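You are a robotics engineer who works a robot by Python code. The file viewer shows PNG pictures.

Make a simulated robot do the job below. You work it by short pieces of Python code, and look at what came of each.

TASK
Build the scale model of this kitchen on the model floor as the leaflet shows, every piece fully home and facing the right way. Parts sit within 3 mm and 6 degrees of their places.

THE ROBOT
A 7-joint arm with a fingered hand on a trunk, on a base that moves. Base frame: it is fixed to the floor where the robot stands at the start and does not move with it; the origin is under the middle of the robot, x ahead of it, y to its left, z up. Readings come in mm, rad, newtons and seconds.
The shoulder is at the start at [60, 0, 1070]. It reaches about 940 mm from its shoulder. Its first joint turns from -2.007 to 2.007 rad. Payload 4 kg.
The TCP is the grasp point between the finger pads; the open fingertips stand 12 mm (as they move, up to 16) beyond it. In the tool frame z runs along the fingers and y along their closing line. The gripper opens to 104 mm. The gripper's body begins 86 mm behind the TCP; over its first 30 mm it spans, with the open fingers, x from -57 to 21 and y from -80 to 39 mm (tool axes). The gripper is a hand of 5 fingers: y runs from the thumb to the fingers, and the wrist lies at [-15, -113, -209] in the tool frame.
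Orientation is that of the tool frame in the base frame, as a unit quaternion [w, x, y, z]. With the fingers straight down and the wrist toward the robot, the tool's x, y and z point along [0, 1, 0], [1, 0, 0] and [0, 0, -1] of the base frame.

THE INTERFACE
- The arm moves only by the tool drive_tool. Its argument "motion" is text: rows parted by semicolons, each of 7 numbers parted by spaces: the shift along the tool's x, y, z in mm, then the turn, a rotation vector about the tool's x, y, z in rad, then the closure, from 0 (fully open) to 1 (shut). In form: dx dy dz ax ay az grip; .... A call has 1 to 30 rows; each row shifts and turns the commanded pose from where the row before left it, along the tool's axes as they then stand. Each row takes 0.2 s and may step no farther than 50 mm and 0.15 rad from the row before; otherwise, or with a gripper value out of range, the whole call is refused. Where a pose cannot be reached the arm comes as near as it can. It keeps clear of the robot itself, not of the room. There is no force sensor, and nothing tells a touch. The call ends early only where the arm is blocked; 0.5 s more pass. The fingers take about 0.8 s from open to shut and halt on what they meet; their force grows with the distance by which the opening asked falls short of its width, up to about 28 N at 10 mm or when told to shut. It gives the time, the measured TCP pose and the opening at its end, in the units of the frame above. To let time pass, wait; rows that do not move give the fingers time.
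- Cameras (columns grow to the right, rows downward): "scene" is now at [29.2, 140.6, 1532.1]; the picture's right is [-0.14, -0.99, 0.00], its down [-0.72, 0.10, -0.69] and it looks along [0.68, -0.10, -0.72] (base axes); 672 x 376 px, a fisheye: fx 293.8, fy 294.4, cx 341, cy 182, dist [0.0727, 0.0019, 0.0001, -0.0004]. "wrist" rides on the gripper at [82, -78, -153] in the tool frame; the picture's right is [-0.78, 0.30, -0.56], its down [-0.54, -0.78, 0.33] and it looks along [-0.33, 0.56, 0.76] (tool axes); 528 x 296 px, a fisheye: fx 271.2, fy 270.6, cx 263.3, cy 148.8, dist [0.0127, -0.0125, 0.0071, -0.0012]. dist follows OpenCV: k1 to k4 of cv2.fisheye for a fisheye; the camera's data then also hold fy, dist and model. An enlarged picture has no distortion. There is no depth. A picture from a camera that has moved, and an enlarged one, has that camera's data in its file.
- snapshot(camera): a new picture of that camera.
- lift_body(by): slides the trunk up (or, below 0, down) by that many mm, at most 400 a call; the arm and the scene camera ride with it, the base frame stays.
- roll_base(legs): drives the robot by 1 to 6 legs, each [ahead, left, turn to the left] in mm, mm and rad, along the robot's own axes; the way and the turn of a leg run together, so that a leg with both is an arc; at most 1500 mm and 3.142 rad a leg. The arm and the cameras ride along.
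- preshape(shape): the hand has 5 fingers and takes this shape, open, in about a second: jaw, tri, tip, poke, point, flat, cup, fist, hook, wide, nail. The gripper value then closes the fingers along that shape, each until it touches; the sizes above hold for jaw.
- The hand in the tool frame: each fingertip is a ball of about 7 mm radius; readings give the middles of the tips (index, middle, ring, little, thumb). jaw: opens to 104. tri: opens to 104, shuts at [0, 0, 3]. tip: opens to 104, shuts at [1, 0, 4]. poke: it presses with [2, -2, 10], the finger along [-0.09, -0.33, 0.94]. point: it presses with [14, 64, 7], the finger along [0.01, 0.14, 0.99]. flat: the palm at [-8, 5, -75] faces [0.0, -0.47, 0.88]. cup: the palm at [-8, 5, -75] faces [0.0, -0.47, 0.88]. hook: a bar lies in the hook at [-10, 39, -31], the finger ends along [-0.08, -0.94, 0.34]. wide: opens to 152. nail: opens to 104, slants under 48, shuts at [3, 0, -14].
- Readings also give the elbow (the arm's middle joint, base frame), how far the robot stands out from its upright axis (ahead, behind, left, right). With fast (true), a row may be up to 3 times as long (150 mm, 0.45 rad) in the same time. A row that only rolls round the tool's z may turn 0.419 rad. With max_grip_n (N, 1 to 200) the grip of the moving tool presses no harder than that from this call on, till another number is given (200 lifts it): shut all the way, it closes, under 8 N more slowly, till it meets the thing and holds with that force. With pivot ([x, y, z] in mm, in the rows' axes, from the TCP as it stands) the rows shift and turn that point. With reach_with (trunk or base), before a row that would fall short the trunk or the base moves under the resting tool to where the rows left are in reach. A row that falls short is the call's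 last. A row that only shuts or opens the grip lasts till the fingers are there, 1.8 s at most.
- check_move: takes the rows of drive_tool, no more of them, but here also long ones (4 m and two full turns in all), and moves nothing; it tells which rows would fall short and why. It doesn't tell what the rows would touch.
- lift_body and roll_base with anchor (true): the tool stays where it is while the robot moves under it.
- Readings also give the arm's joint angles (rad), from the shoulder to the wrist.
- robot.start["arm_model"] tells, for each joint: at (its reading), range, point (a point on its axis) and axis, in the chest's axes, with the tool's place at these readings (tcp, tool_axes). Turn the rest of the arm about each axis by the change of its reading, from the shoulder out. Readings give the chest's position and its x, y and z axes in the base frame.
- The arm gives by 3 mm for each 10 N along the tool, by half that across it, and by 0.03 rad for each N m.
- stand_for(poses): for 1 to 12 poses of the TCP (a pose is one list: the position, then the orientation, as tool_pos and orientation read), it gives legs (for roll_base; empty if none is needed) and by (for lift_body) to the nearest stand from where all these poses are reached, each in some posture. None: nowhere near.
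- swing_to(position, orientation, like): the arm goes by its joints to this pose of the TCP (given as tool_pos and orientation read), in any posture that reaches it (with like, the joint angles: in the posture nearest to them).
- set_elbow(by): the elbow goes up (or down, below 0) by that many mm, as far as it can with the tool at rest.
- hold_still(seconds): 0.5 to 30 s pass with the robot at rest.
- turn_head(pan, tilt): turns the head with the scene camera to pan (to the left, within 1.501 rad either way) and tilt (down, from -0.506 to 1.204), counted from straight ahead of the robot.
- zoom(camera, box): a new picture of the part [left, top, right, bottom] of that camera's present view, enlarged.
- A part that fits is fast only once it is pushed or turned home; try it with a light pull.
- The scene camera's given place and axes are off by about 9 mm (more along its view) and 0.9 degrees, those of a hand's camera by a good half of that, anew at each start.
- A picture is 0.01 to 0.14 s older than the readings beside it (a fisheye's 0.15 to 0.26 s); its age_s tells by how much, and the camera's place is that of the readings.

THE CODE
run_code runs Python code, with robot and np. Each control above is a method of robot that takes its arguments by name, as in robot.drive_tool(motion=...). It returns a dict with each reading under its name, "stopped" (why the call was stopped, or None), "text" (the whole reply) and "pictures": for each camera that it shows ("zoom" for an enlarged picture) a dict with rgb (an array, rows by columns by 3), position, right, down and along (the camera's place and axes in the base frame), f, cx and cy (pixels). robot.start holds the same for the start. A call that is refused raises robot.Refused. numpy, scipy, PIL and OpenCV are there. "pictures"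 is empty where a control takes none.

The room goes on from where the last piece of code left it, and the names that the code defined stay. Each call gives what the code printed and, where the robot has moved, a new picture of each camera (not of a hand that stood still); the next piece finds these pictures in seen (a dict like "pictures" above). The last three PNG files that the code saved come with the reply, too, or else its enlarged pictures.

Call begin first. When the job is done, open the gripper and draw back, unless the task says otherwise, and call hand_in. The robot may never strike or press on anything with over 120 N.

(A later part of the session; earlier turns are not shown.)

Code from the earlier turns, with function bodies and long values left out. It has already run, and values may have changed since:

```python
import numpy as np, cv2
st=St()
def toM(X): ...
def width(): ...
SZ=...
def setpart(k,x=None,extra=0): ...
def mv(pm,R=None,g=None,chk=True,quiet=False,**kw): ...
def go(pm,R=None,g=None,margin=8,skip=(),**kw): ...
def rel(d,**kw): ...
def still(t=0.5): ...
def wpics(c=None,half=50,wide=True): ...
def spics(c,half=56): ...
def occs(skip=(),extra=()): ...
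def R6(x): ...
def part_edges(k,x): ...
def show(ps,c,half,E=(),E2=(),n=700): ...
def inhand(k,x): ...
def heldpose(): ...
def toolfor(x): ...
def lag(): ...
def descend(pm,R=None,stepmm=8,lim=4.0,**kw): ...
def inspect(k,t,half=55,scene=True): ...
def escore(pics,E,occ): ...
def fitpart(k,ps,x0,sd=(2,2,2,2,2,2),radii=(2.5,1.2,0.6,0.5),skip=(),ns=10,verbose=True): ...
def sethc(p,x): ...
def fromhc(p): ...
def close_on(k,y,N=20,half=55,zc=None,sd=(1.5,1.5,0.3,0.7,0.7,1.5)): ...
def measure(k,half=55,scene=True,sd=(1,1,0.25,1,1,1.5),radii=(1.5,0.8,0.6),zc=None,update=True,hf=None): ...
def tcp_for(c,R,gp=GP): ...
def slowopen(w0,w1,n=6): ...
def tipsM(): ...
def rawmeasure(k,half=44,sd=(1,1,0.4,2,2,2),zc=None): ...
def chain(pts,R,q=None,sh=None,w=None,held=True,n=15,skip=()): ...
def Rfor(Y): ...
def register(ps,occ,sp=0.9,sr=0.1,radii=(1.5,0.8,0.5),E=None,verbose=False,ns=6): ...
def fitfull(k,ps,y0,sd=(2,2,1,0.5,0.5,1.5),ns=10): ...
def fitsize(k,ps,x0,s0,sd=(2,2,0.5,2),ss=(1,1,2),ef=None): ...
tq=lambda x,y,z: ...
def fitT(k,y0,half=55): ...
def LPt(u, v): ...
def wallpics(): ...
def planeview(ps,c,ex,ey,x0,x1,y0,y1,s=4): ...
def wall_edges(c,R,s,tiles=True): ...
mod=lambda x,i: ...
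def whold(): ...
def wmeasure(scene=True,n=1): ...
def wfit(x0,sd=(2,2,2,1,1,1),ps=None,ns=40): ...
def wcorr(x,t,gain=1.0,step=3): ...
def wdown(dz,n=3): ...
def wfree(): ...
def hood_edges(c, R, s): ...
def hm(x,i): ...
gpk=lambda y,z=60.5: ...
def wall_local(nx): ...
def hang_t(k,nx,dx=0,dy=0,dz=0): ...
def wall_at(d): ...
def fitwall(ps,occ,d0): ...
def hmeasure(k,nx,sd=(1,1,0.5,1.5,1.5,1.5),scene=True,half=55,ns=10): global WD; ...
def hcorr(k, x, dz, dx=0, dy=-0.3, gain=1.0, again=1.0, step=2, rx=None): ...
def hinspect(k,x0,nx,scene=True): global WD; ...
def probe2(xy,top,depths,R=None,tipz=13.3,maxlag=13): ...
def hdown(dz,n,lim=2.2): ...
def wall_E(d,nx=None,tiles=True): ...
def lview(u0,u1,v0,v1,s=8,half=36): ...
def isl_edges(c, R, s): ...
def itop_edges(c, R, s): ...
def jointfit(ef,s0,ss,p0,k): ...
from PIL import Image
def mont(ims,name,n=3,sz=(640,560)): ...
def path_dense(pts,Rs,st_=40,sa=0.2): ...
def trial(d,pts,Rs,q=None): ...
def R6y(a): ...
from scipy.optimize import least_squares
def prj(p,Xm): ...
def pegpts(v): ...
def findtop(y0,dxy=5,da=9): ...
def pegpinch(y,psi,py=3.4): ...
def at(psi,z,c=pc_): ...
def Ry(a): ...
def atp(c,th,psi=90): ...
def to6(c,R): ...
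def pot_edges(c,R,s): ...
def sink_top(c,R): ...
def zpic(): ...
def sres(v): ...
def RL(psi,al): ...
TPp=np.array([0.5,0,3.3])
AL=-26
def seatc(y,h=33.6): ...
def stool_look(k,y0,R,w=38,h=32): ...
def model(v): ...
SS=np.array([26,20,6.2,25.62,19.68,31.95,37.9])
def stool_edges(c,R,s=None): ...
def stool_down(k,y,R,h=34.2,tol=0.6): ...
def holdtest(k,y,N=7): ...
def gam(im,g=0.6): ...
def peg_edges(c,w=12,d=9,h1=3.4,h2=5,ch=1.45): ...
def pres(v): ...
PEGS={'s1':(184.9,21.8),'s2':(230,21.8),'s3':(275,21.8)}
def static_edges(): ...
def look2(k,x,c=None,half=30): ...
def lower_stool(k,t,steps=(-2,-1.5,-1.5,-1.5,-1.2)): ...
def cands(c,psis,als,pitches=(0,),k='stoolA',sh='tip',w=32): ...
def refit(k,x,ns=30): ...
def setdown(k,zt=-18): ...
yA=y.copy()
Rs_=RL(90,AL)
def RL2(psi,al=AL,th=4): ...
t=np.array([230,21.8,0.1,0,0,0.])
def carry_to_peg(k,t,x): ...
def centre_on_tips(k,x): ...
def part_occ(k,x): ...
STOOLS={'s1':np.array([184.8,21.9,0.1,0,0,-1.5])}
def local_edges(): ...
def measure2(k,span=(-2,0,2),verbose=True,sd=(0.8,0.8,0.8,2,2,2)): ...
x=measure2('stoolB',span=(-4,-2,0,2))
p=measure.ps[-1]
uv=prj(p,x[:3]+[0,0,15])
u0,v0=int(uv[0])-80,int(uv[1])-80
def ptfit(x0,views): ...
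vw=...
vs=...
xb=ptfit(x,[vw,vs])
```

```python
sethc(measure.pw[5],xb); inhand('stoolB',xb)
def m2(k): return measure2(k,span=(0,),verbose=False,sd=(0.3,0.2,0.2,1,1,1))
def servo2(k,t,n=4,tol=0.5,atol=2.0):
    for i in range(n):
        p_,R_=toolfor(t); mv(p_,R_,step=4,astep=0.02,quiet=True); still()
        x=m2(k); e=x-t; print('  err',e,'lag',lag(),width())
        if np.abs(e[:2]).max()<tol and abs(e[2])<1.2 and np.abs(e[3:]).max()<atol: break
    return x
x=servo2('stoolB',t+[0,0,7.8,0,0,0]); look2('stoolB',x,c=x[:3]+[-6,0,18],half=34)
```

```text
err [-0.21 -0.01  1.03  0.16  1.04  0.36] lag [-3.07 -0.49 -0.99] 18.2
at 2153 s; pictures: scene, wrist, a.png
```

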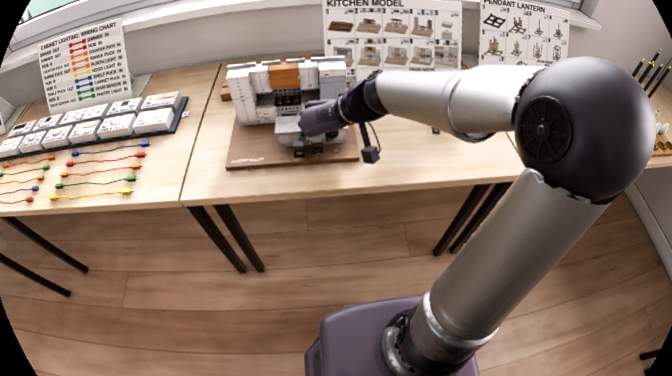

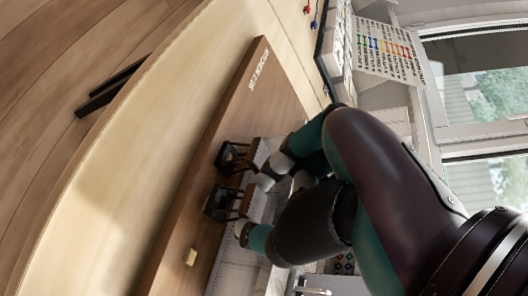

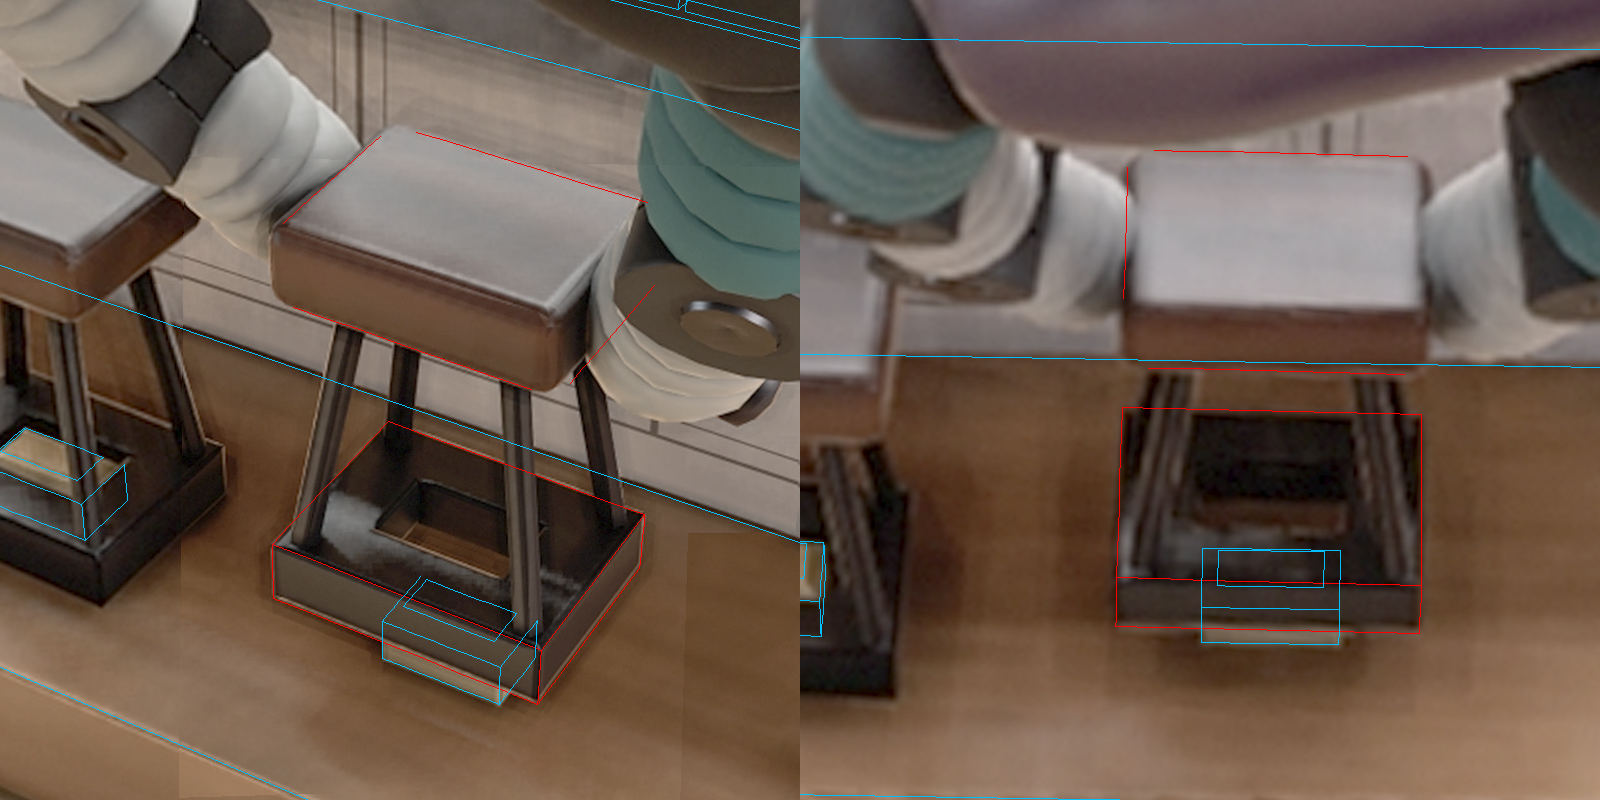

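```python
def lower2(k,t):
    x=servo2(k,t+[0,0,6.6,0,0,0],n=3,tol=0.7)
    for dz in (-1.8,-1.5,-1.5,-1.2,-1.0,-0.8):
        rel([0,0,dz],quiet=True,chk=False,step=2); still()
        x=m2(k); print('   ',x-t,lag(),width())
        if lag()[2]>2.2 or x[2]-t[2]<0.9 or np.abs(x[3:5]).max()>6.5: break
    look2(k,x,c=x[:3]+[-6,0,18],half=34); return x
x=lower2('stoolB',t)
```

```text
err [ 0.64  0.34 -0.33  0.22 -0.14 -0.2 ] lag [-1.84  0.88  0.1 ] 18.2
    [ 0.05  0.11  4.77 -0.03 -0.03 -0.11] [-2.44 -0.21  1.1 ] 18.2
    [ 0.46 -0.14  2.94  0.17 -0.46 -0.27] [-2.35 -1.06 -0.1 ] 20.7
    [ 0.63  0.31  2.98 -0.86 -1.12 -0.31] [-2.16  0.44  0.2 ] 21.2
    [ 0.21  0.28  1.31 -0.25 -1.03 -0.86] [-1.89  0.68 -0.9 ] 21.5
    [ 0.2   0.7   0.66 -0.21 -1.28 -1.05] [-1.56  0.39 -0.2 ] 21.5
at 2160 s; pictures: scene, wrist, a.png
```

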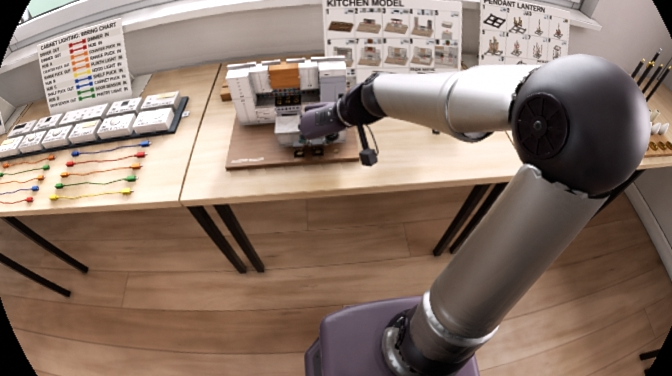

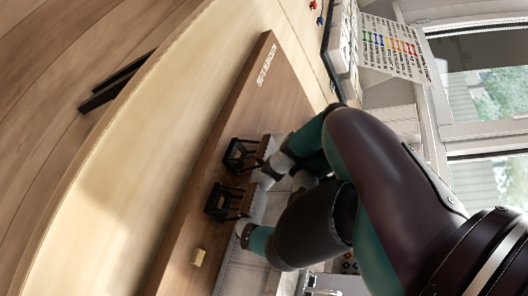

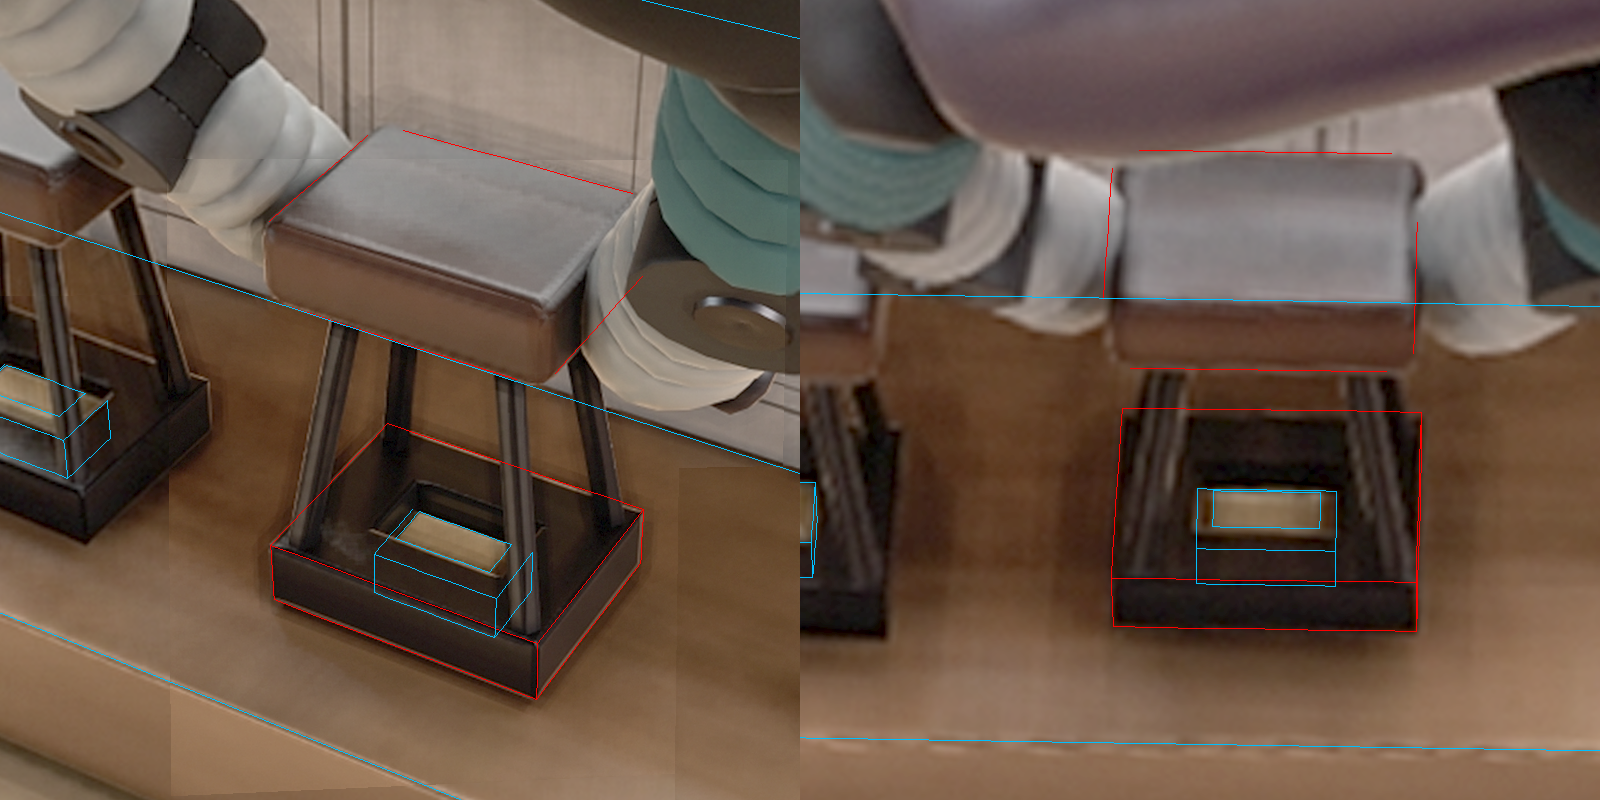

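```python
rel([0,0,-0.5],quiet=True,chk=False,step=2)
slowopen(21,29.5,n=3); st.hold=None; print(width(),tipsM()[[0,4]])
ps=wpics(t[:3]+[-10,0,22],36,wide=False); pss=spics(t[:3]+[-10,0,22],40)
mont([gam(show(ps,t[:3]+[-10,0,22],36,n=800)),gam(show(pss,t[:3]+[-10,0,22],36,n=800))],'a.png',n=2,sz=(800,800))
```

```text
28.7 [[207.6   24.41  36.22]
 [251.18  22.72  35.59]]
at 2163 s; pictures: scene, wrist, a.png
```

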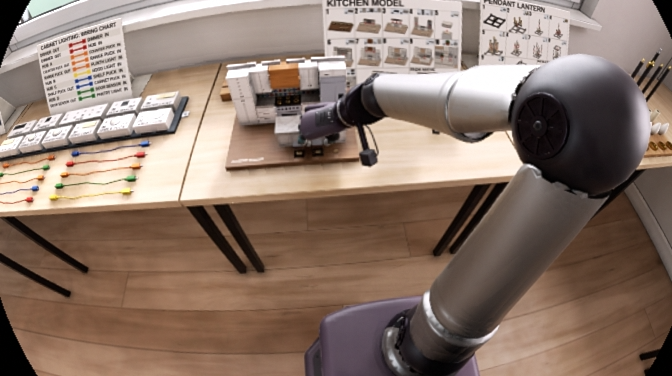

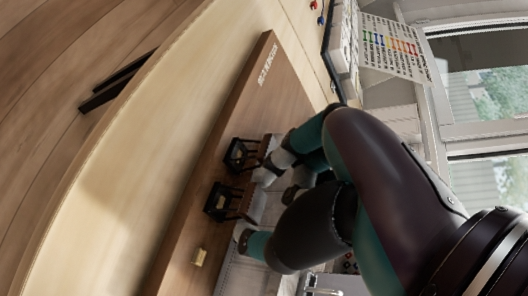

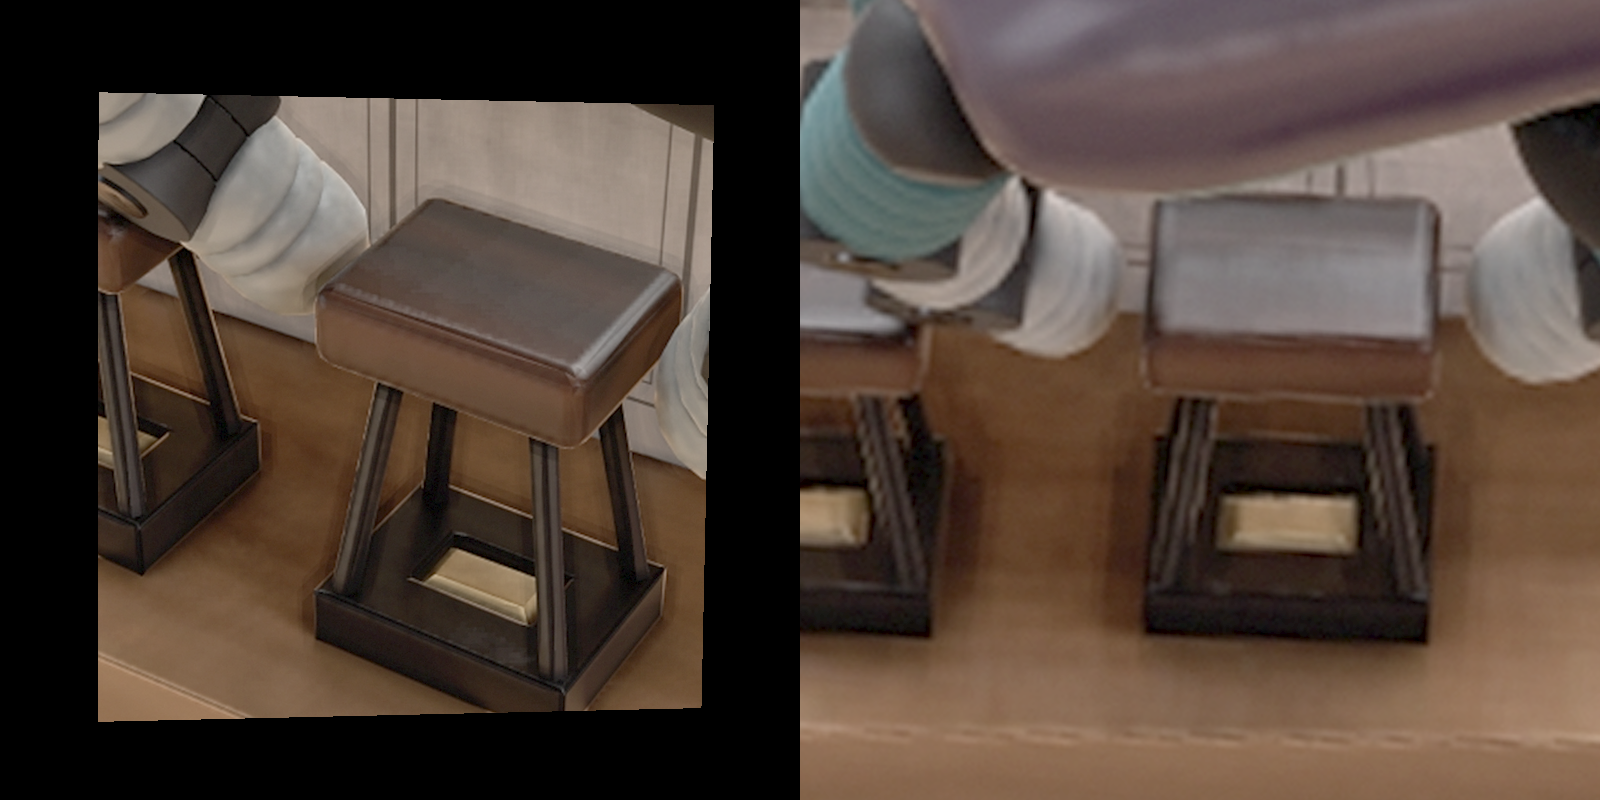

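```python
rel([-0.5,-4,12],step=4,quiet=True); rel([0,-10,14],step=7,quiet=True); still()
x=inspect('stoolB',t,half=28); print(x)
import shutil; shutil.copy('a.png','insB.png')
setpart('stoolB',[230,21.8,0.1,0,*SZ['stoolB']]); STOOLS['s2']=np.array([230,21.8,0.1,0,0,0.])
go([300,-5,75],Rs_,quiet=True,margin=5); go([440,10,80],Rs_,quiet=True); go([500,60,90],RL(45,AL),quiet=True)
Rk=RL2(yA[5]+90); pk_=tcp_for(seatc(yA),Rk,gp=TPp)
go(pk_+[0,0,70],Rk,step=30)
y=stool_look('stoolA',yA,Rk,w=38); print(y,tipsM()[[0,4]])
```

```text
fit stoolB [229.85  21.74  -0.5   -1.42   1.32  -0.47] n 402 med 0.10 score 2.09
   off [-0.15 -0.06 -0.6  -1.42  1.32 -0.47]
[229.85  21.74  -0.5   -1.42   1.32  -0.47]
at [556.7  95.8  89.5] err [-2.3  1.1  0.8] rot [0.  0.1 0.2] w 28.7 q [-0.31  0.33 -0.59  1.71 -0.4   0.42  0.14]
at [556.4  95.4  53.2] err [-2.6  0.7  2.5] rot [-0.1  0.1  0.2] w 36.0 q [-0.33  0.39 -0.62  1.76 -0.42  0.33  0.2 ]
fit stoolA [559.96  95.14 -18.     0.     0.   -98.97] n 146 med 0.13 score 2.79
[559.96  95.14 -18.     0.     0.   -98.97] [[563.27 119.73  50.58]
 [554.09  67.27  48.11]]
at 2174 s; pictures: scene, wrist, insB.png, a.png
```

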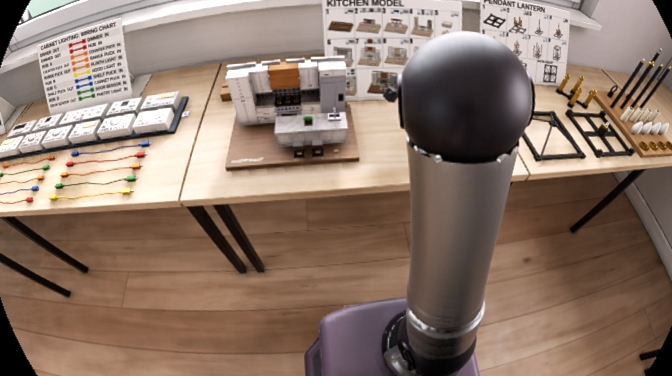

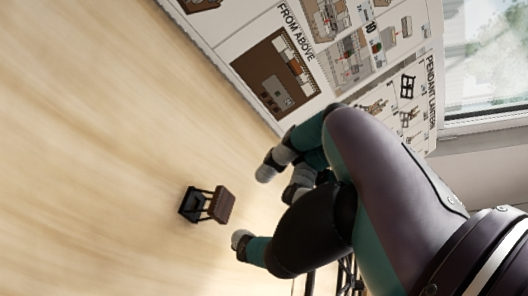

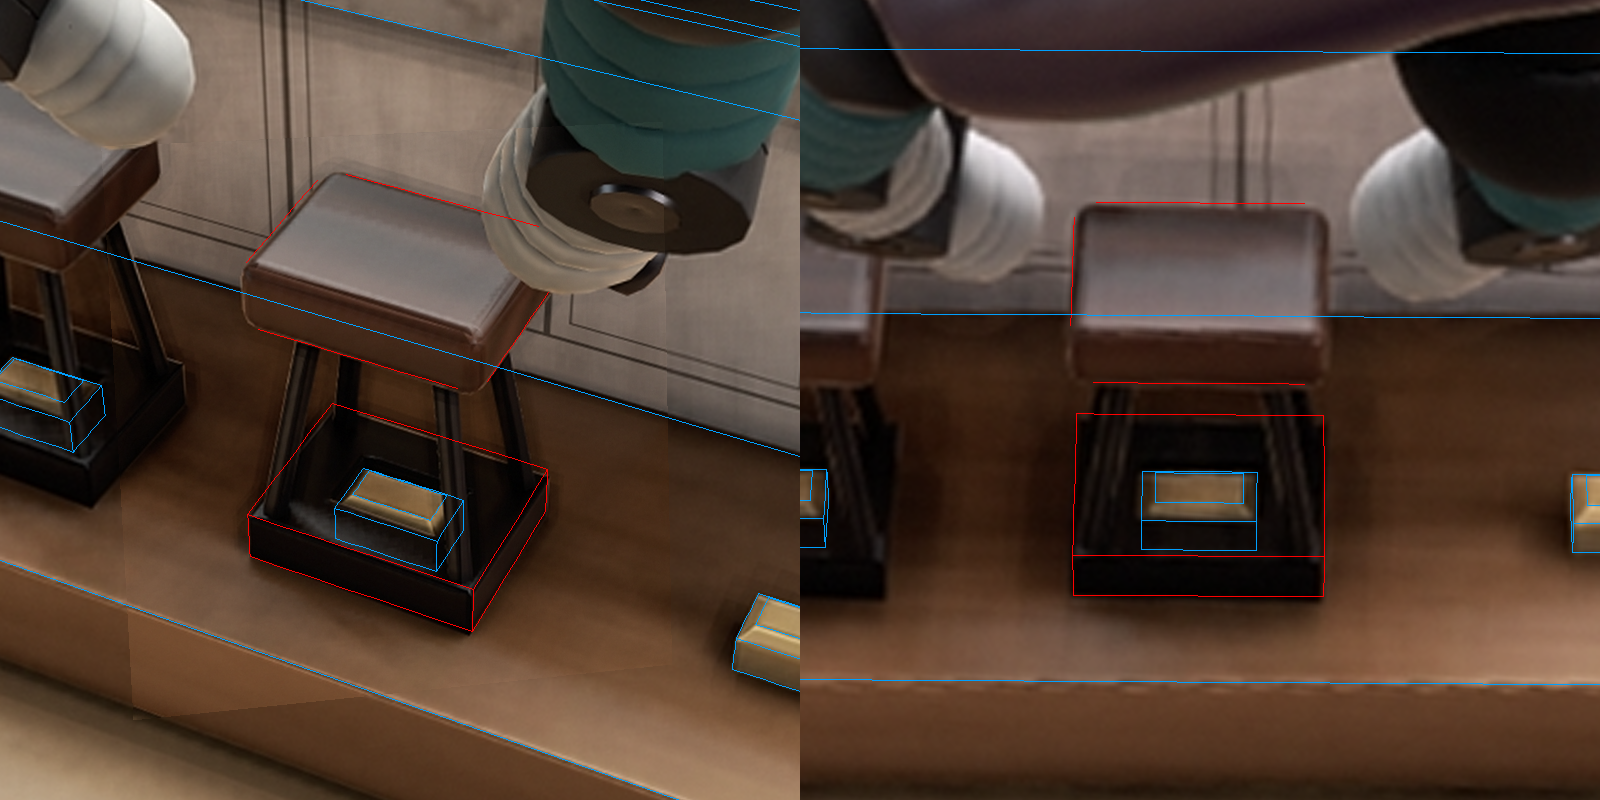

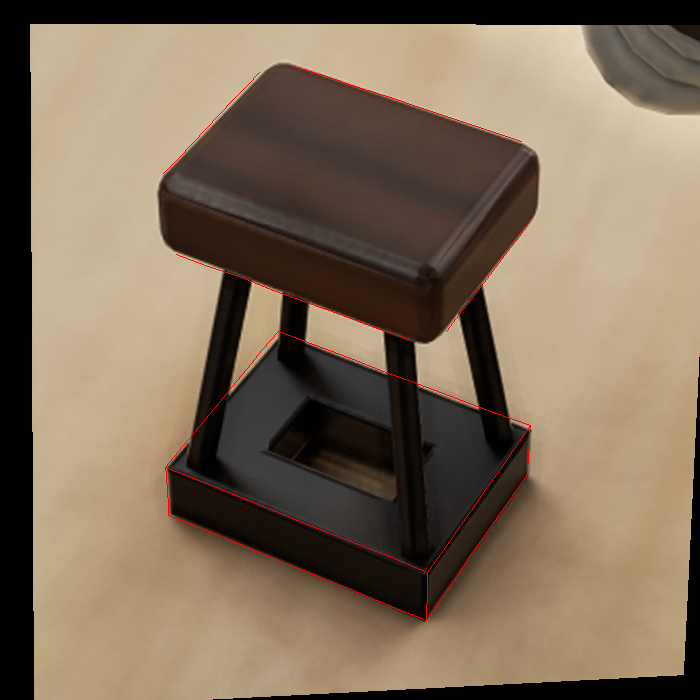

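```python
def stool_down(k,y,R,h=34.2,tol=0.7):
    gp=np.array([0.2,-0.4,3.4])
    pg=tcp_for(seatc(y,h),R,gp=gp)
    mv(pg+[0,0,16],R,quiet=True,step=8); still(); l=lag()
    descend(pg-[l[0],l[1],0],R,lim=3.5,stepmm=5); still()
    for i in range(5):
        ps=wpics(y[:3]+[0,0,18],34,wide=False)
        y=fitpart(k,ps,np.r_[y[:2],-18,0,0,y[5]],sd=(1.5,1.5,0.05,0,0,1.5),verbose=False)
        e=tipsM()[[0,4]].mean(0)-seatc(y,h); print('tips off',e, 'y',y)
        if np.abs(e).max()<tol+0.2*i or i==4: break
        rel(-e*0.8,quiet=True,step=2,chk=False); still()
    return y
Rk=RL2(y[5]+90)
y=stool_down('stoolA',y,Rk,h=34.6)
x=close_on('stoolA',y,N=7,half=34,sd=(1.5,1.5,0.05,1,1,3)); print(x, ((tipsM()[[0,4]]-x[:3])@R6(x)).round(1).tolist())
rel([0,0,6],step=3,quiet=True); still()
for i in range(3):
    x=rawmeasure('stoolA',half=34,sd=(0.5,0.5,0.2,2,2,2)); print(x,width(),((tipsM()[[0,4]]-x[:3])@R6(x)).round(1).tolist())
    if i<2: still(4)
gam(rawmeasure.I).save('a.png')
```

```text
down at [558.7   97.36  17.83] lag [-1.72  1.34 -1.93]
tips off [ 0.59  0.76 -2.82] y [559.55  95.48 -18.03   0.     0.   -98.99]
tips off [ 0.17 -1.27  1.81] y [560.76  96.99 -17.97   0.     0.   -99.36]
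tips off [-1.85 -1.   -0.13] y [562.27  96.75 -17.92   0.     0.   -99.56]
tips off [ 1.08  0.87 -0.89] y [560.46  95.61 -18.06   0.     0.   -99.32]
w 21.2 [[1.1, 16.1, 4.8], [-9.2, -3.3, -56.9], [-23.7, -6.9, -64.1], [-36.3, -7.9, -68.7], [0.2, -20.3, 3.0]]
fit stoolA [560.11  96.75 -18.08  -0.33   1.41 -97.87] n 125 med 0.10 score 2.36
[560.11  96.75 -18.08  -0.33   1.41 -97.87] [[-17.8, 1.0, 33.3], [18.6, 0.3, 33.7]]
fit stoolA [559.55  97.55 -11.19  -0.21   1.41 -97.96] n 127 med 0.10 score 2.55
[559.55  97.55 -11.19  -0.21   1.41 -97.96] 21.4 [[-18.2, 2.3, 33.8], [18.2, 1.6, 34.2]]
fit stoolA [558.9   98.57 -11.42  -0.52   2.98 -99.36] n 128 med 0.10 score 2.60
[558.9   98.57 -11.42  -0.52   2.98 -99.36] 19.8 [[-18.3, 2.4, 33.6], [17.7, 2.2, 34.3]]
fit stoolA [560.76  97.49 -11.1    0.42  -0.06 -98.68] n 123 med 0.10 score 2.45
[560.76  97.49 -11.1    0.42  -0.06 -98.68] 20.1 [[-17.3, 1.8, 35.8], [17.8, 0.8, 33.2]]
at 2194 s; pictures: scene, wrist, a.png
```

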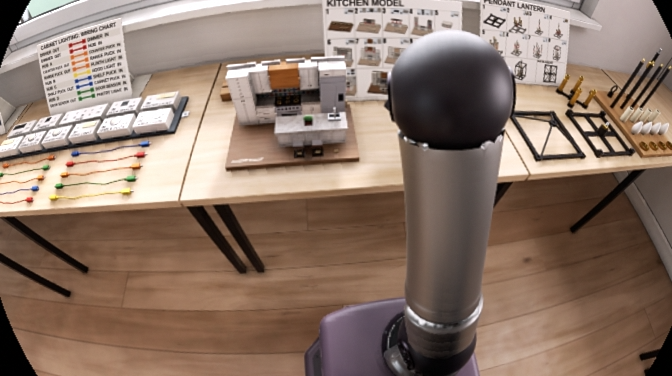

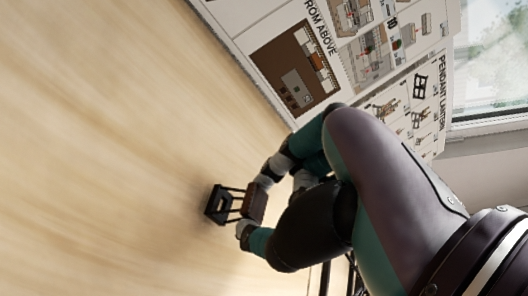

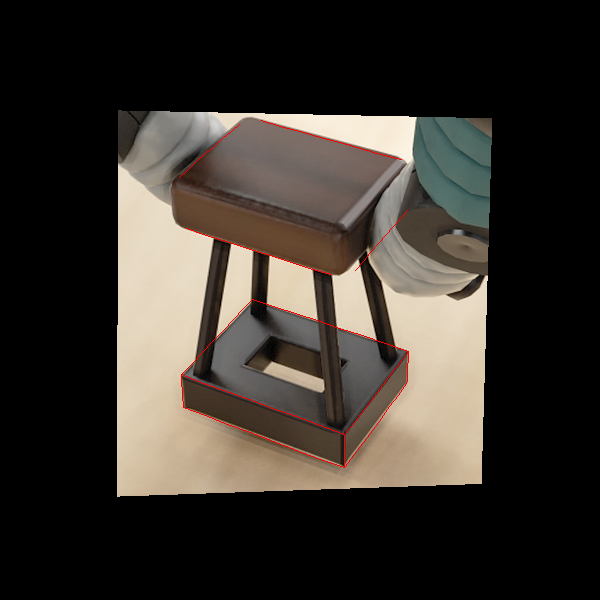

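```python
t=np.array([275,21.8,0.1,0,0,0.])
W=[toolfor(np.r_[x[:2],20,0,0,x[5]]),toolfor(np.array([500,50,20,0,0,-50.])),toolfor(np.array([430,0,20,0,0,0.])),toolfor(np.array([t[0],0,20,0,0,0.])),toolfor(t+[0,-1,13,0,0,0])]
chain([w[0] for w in W],[w[1] for w in W],w=23,skip=('table',))
for p_,R_ in W:
    go(p_,R_,step=14,astep=0.06,margin=3,skip=('stoolB',))
    if width()<14: raise RuntimeError('lost?')
still(); x=measure2('stoolA',span=(-2,0,2)); print(x,lag(),width()); look2('stoolA',x,c=x[:3]+[-8,0,14],half=36)
```

```text
[499.66  51.8   58.73] e 0.000 [(116.3, 'cam', 'itop2'), (122.0, 'cam', 'tap'), (123.4, 'cam', 'island')] held (131.0, 'standplate') q [ 1.05  0.22  0.76  1.95  0.65  0.37 -1.72]
[428.41   0.9   58.73] e 0.000 [(90.3, 'fing', 'floor'), (96.8, 'fing', 'itop2'), (106.6, 'fing', 'island')] held (89.1, 'floor') q [ 1.24  0.37  0.97  1.87  0.61  0.97 -2.37]
[273.41   0.9   58.73] e 0.000 [(15.6, 'fing', 'stoolB'), (28.7, 'fing', 'itop2'), (29.8, 'thumb', 'itop2')] held (18.8, 'stoolB') q [ 0.99  0.26  1.09  1.99  0.72  0.69 -2.16]
[273.41  21.7   51.83] e 0.000 [(8.2, 'fing', 'itop2'), (8.6, 'fing', 'stoolB'), (9.5, 'thumb', 'itop2')] held (8.0, 'itop2') q [ 0.89  0.34  1.02  1.93  0.64  0.65 -2.11]
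at [560.8  98.7  58.5] err [-1.1 -0.3 -0.2] rot [0.1 0.2 0.3] w 20.1 q [-0.27  0.39 -0.57  1.72 -0.39  0.38  0.15]
at [496.9  51.8  58.2] err [-2.8 -0.  -0.5] rot [-0.   0.2 -0.1] w 19.7 q [ 1.05  0.23  0.78  1.94  0.62  0.37 -1.68]
at [427.5   1.6  57. ] err [-0.9  0.7 -1.7] rot [ 0.2 -0.   0.1] w 19.7 q [ 1.29  0.39  1.04  1.87  0.57  0.95 -2.33]
at [272.3   0.9  58. ] err [-1.1  0.  -0.7] rot [ 0.   0.  -0.1] w 18.4 q [ 1.03  0.29  1.15  1.98  0.67  0.67 -2.12]
at [273.3  23.6  52.3] err [-0.1  1.9  0.5] rot [ 0.   0.  -0.1] w 19.5 q [ 0.93  0.37  1.08  1.93  0.59  0.64 -2.07]
reg [-0.07  0.66  1.42  0.04 -0.14  0.04] [ 0.18 -0.44  0.43  0.   -0.01  0.02] [ 0.09 -0.4   0.36  0.   -0.    0.  ]
2.19 2.35 [274.41  21.46  13.23   0.2   -1.51  -3.35]
2.19 2.35 [274.42  21.47  13.22   0.19  -1.51  -3.27]
2.13 2.21 [274.36  21.64  13.9    1.58  -0.77  -2.73]
2.03 2.34 [274.34  20.99  13.72   0.32  -1.29  -2.98]
[274.41  21.46  13.23   0.2   -1.51  -3.35] [-0.11  2.13  0.5 ] 19.5
at 2207 s; pictures: scene, wrist, a.png
```

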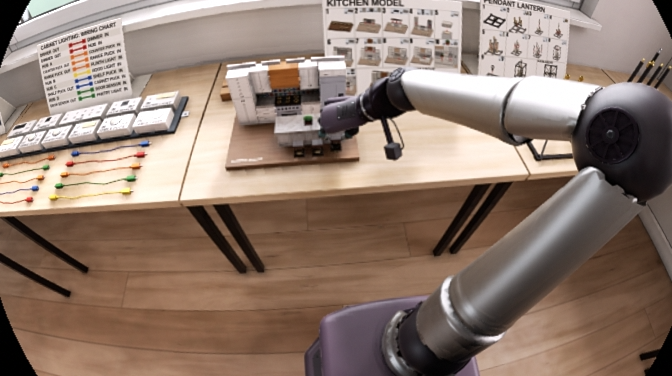

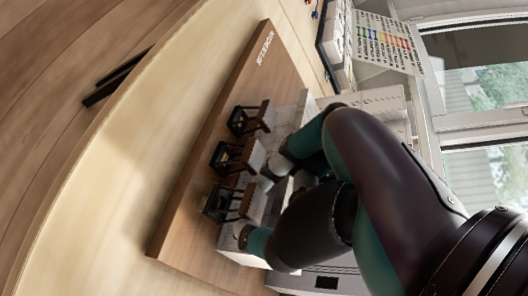

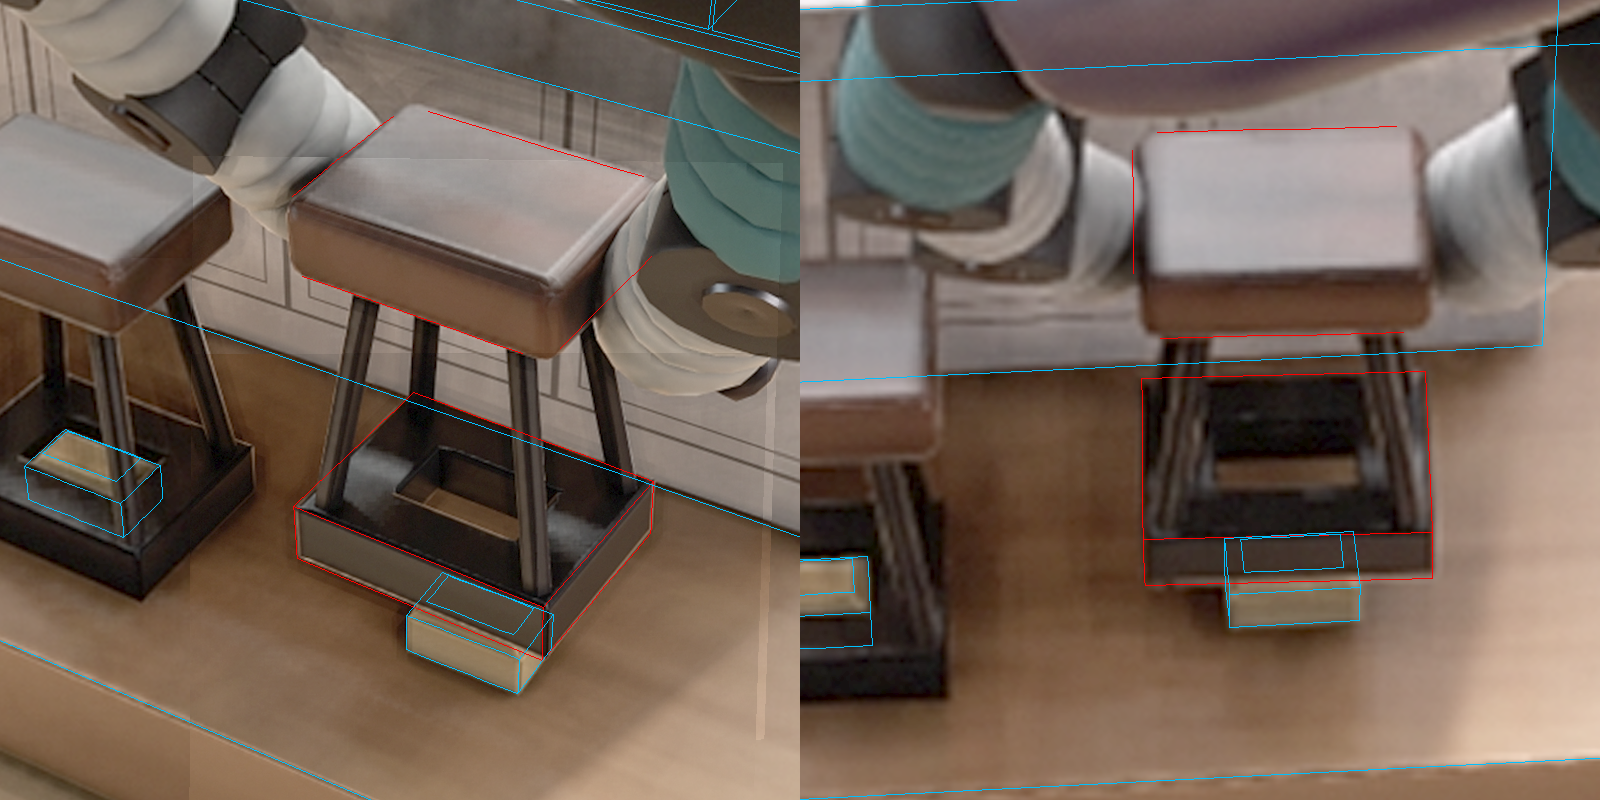

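```python
print(toM(np.array(st.r['elbow'])))
x=servo2('stoolA',t+[0,0,7.8,0,0,0]); look2('stoolA',x,c=x[:3]+[-6,0,18],half=34)
```

```text
[ 483.49 -350.97  409.83]
  err [-0.92 -0.64 -0.62  0.14  0.55  0.77] lag [-2.23  0.51 -0.18] 19.5
  err [ 1.58  0.64  0.2   0.67 -1.55  1.66] lag [-0.36  0.39 -0.81] 18.0
  err [-0.59 -0.68  0.66 -0.33 -1.46 -0.81] lag [-2.39  0.69  0.79] 18.1
  err [ 0.16  0.64  0.1   0.44 -0.53 -0.08] lag [-0.56  1.3  -1.13] 18.1
at 2213 s; pictures: scene, wrist, a.png
```

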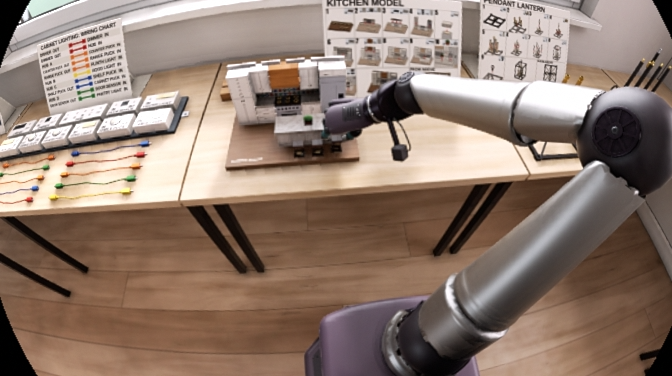

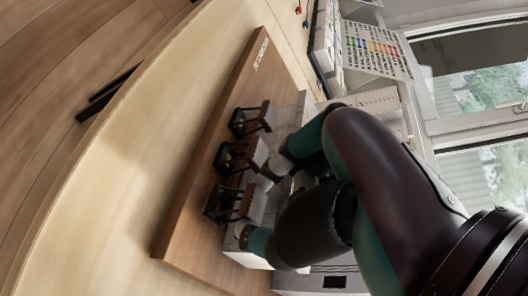

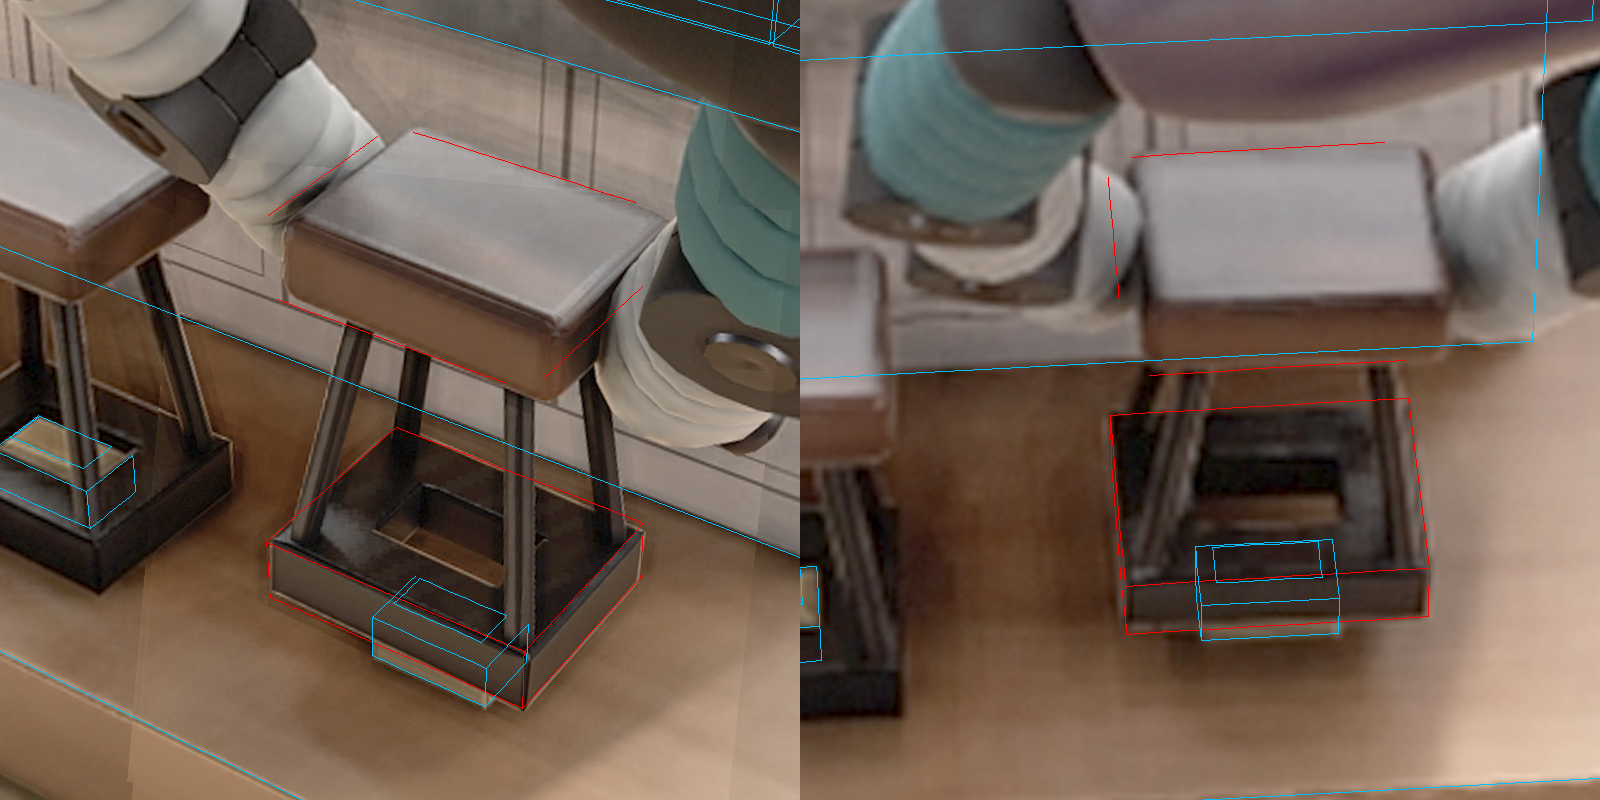

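```python
_se=stool_edges
def stool_edges2(c,R):
    out=_se(c,R)
    f=lambda v:c+R@np.array(v,float)
    n=R@np.array([0,-1.,0])
    # front-left upright outline of the seat, and the right one
    out.append((f([-12.7,-9.4,32.6]),f([-12.7,-9.4,37.0]),n,n,'sv'))
    out.append((f([12.7,-9.4,32.6]),f([12.7,-9.4,37.0]),n,n,'sv'))
    return out
pw,pss=measure.pw,measure.ps
res=[]
for ry in (0,1.5,3,4.5,6):
    x2=x.copy(); x2[4]=ry
    xx=fitpart('stoolA',[pw[5]]+list(pss[-1:]),x2,sd=(0.4,0.3,0.3,1,0.7,1.5),radii=(0.8,0.5,0.4),ns=3,verbose=False,skip=('stoolB',))
    res.append(xx); print(xx,escore([pw[5]],stool_edges2(xx[:3],R6(xx)),())[0],escore(pss[-1:],stool_edges2(xx[:3],R6(xx)),())[0])
look2('stoolA',res[3],c=x[:3]+[-2,0,18],half=30)
```

```text
[275.2   22.34   8.07   0.4   -0.47  -0.12] 1.8518981 1.8910257
[275.21  22.37   8.07   0.46  -0.5   -0.09] 1.8392124 1.8921677
[275.03  22.32   7.68   0.19   2.31  -0.4 ] 1.7296257 1.956045
[274.96  22.43   7.61   0.19   3.17   0.2 ] 1.6641014 1.8828042
[274.78  22.43   7.76   0.13   4.43   0.07] 1.7258264 1.8044608
at 2213 s; pictures: a.png
```

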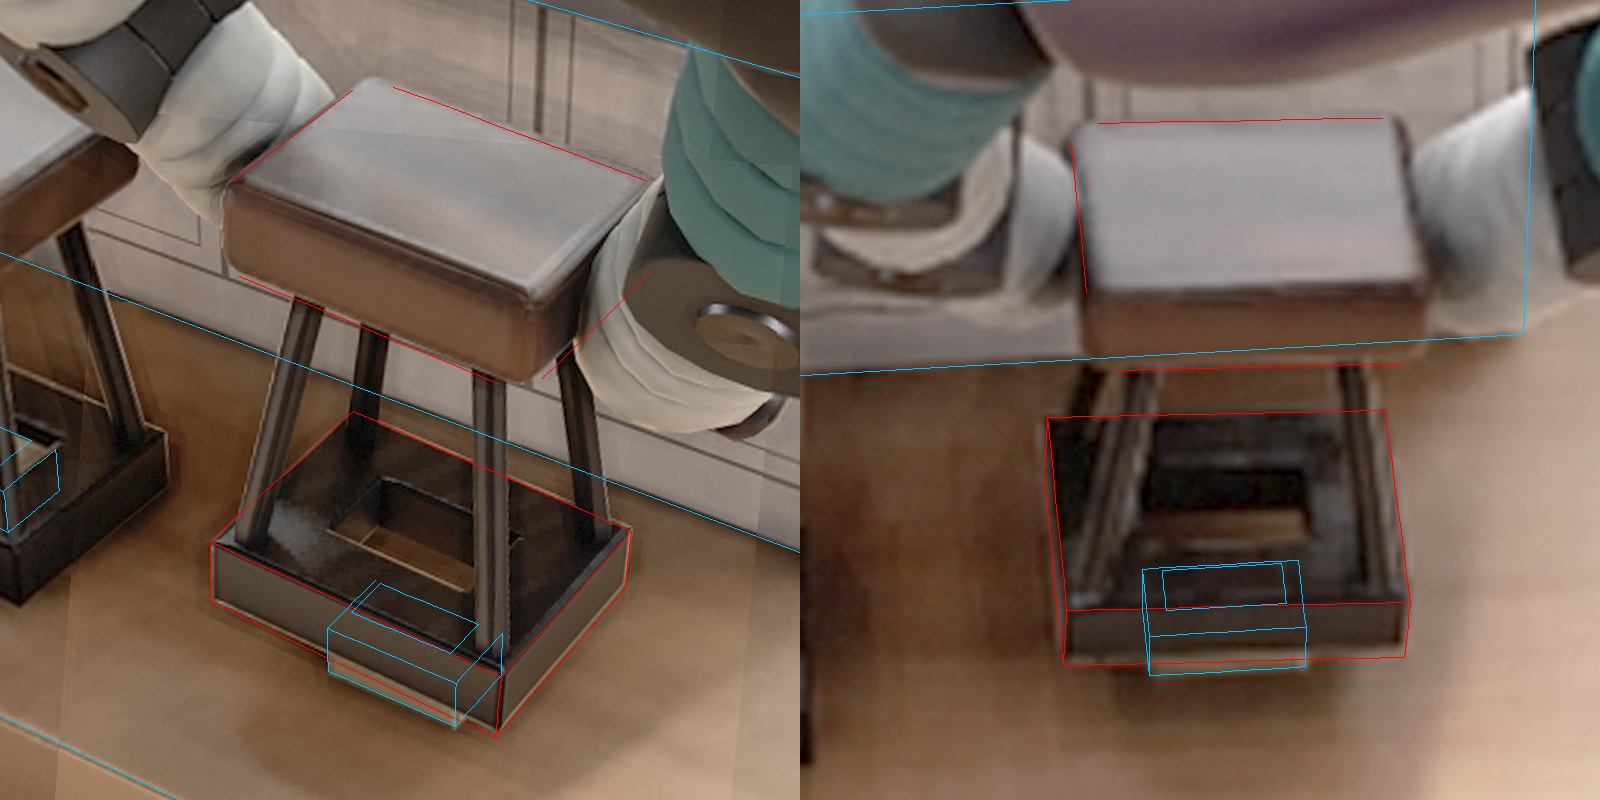

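```python
xx=np.array([275.0,22.45,7.95,0.2,3.1,0.3]); sethc(measure.pw[5],xx); inhand('stoolA',xx)
def m2(k):
    x0=heldpose()
    pw=wpics(x0[:3]+[0,0,14],34,wide=True)+wpics(np.array([252,21.8,3.]),30,wide=False)
    pss=spics(x0[:3]+[0,0,10],56)
    oc=list(occs(skip=('stoolC','stoolA','stoolB')))
    ex=part_occ(k,x0)+[part_occ(k,v)[1] for v in STOOLS.values()]
    pw=register(register(pw,oc+ex),oc+ex,sp=0.6,sr=0.02,E=local_edges(),radii=(1.0,0.6,0.4))
    pss=register(register(pss,oc+ex,sp=3,sr=0.2,radii=(3,1.5,0.8)),oc+ex,sp=0.6,sr=0.02,E=local_edges(),radii=(1.0,0.6,0.4))
    x=fitpart(k,[pw[5]]+list(pss[-1:]),fromhc(pw[5]),sd=(0.5,0.25,0.2,0.6,0.25,0.8),radii=(1.0,0.6,0.4),ns=4,verbose=False,skip=('stoolB',))
    sethc(pw[5],x); inhand(k,x); measure.pw,measure.ps=pw,pss
    return x
x=servo2('stoolA',t+[0,0,7.4,0,0,0],n=3,tol=0.6); look2('stoolA',x,c=x[:3]+[-4,0,18],half=32)
```

```text
err [-0.27 -0.1   0.34 -0.13  0.06  0.21] lag [-0.75  1.07 -0.01] 18.1
at 2214 s; pictures: scene, wrist, a.png
```

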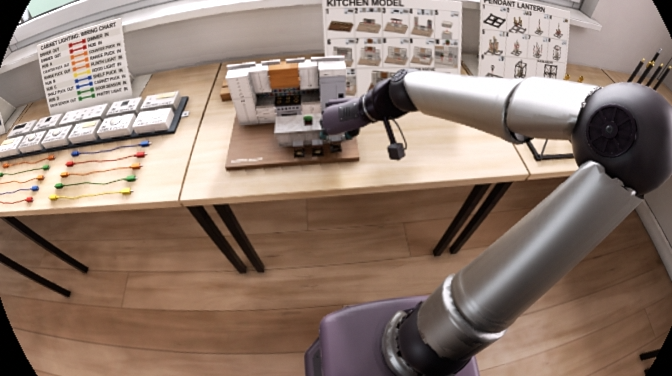

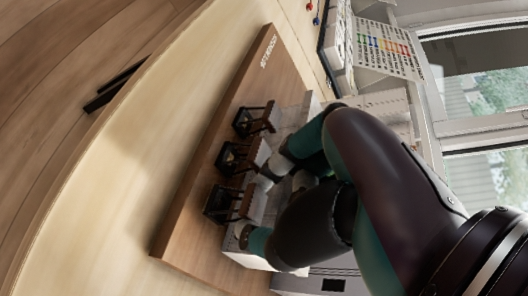

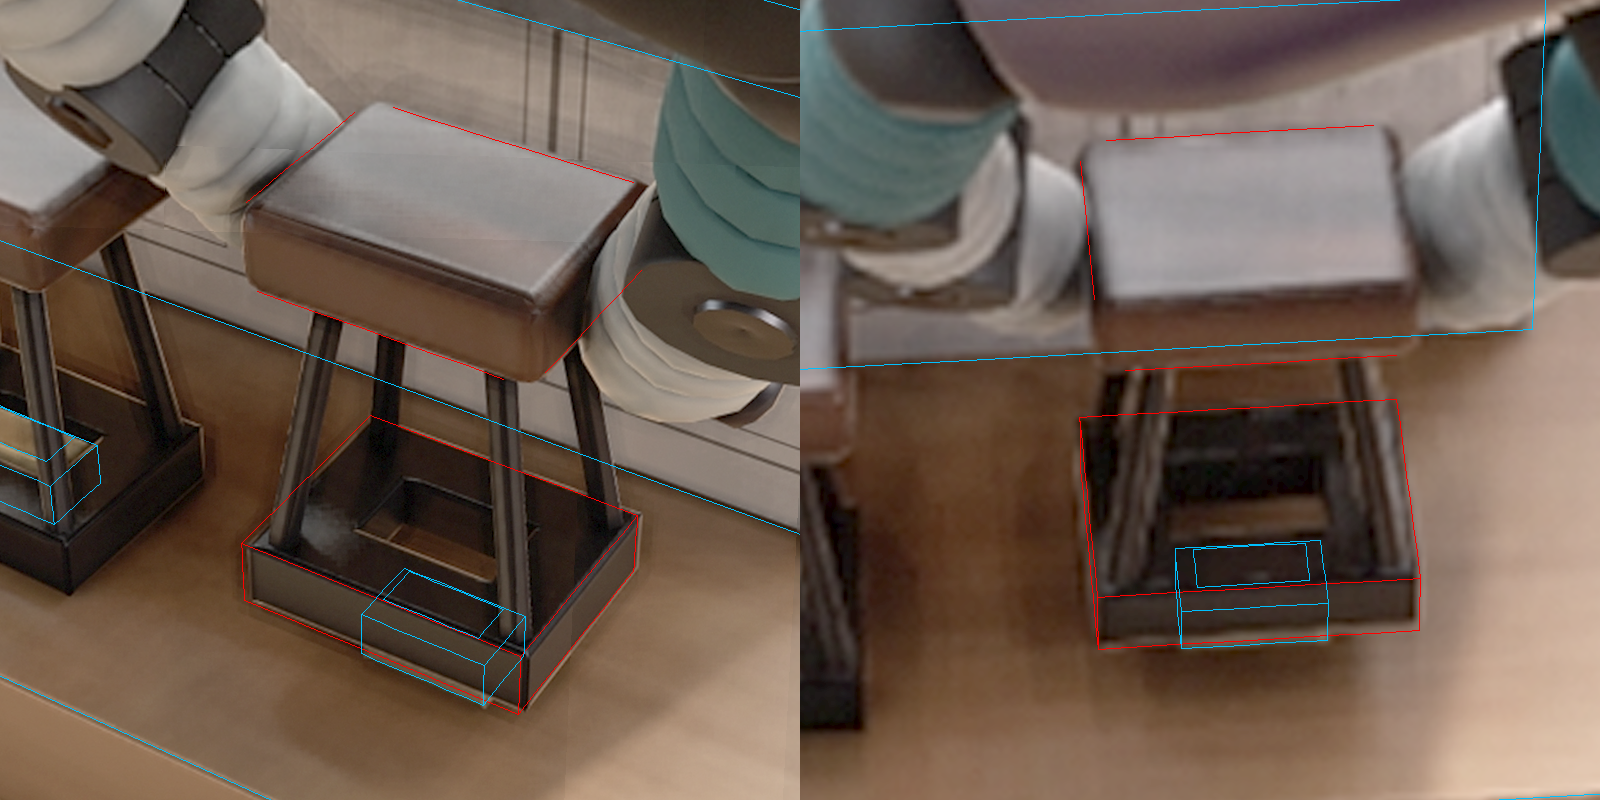

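```python
for dz in (-2,-1.5,-1.5,-1.2,-1.0,-0.8):
    rel([0,0,dz],quiet=True,chk=False,step=2); still()
    x=m2('stoolA'); print('   ',x-t,lag(),width())
    if lag()[2]>2.2 or x[2]-t[2]<0.9 or np.abs(x[3:5]).max()>6.5: break
look2('stoolA',x,c=x[:3]+[-6,0,18],half=34)
```

```text
[-1.3  -0.48  5.81 -0.33 -0.21 -1.41] [-2.39 -0.05  0.29] 18.6
    [-0.3  -0.6   3.47  0.18 -0.69 -1.95] [-2.32 -0.17 -1.61] 18.9
    [-0.11 -0.41  2.21  0.5  -0.9   0.14] [-0.28  0.12 -0.41] 18.6
    [-0.12 -0.33  1.53  0.9  -1.13  0.3 ] [-1.34  0.4   0.19] 18.9
    [ 0.05 -0.16  0.12 -0.05 -1.05  0.45] [-0.63  0.73 -0.91] 18.9
at 2220 s; pictures: scene, wrist, a.png
```

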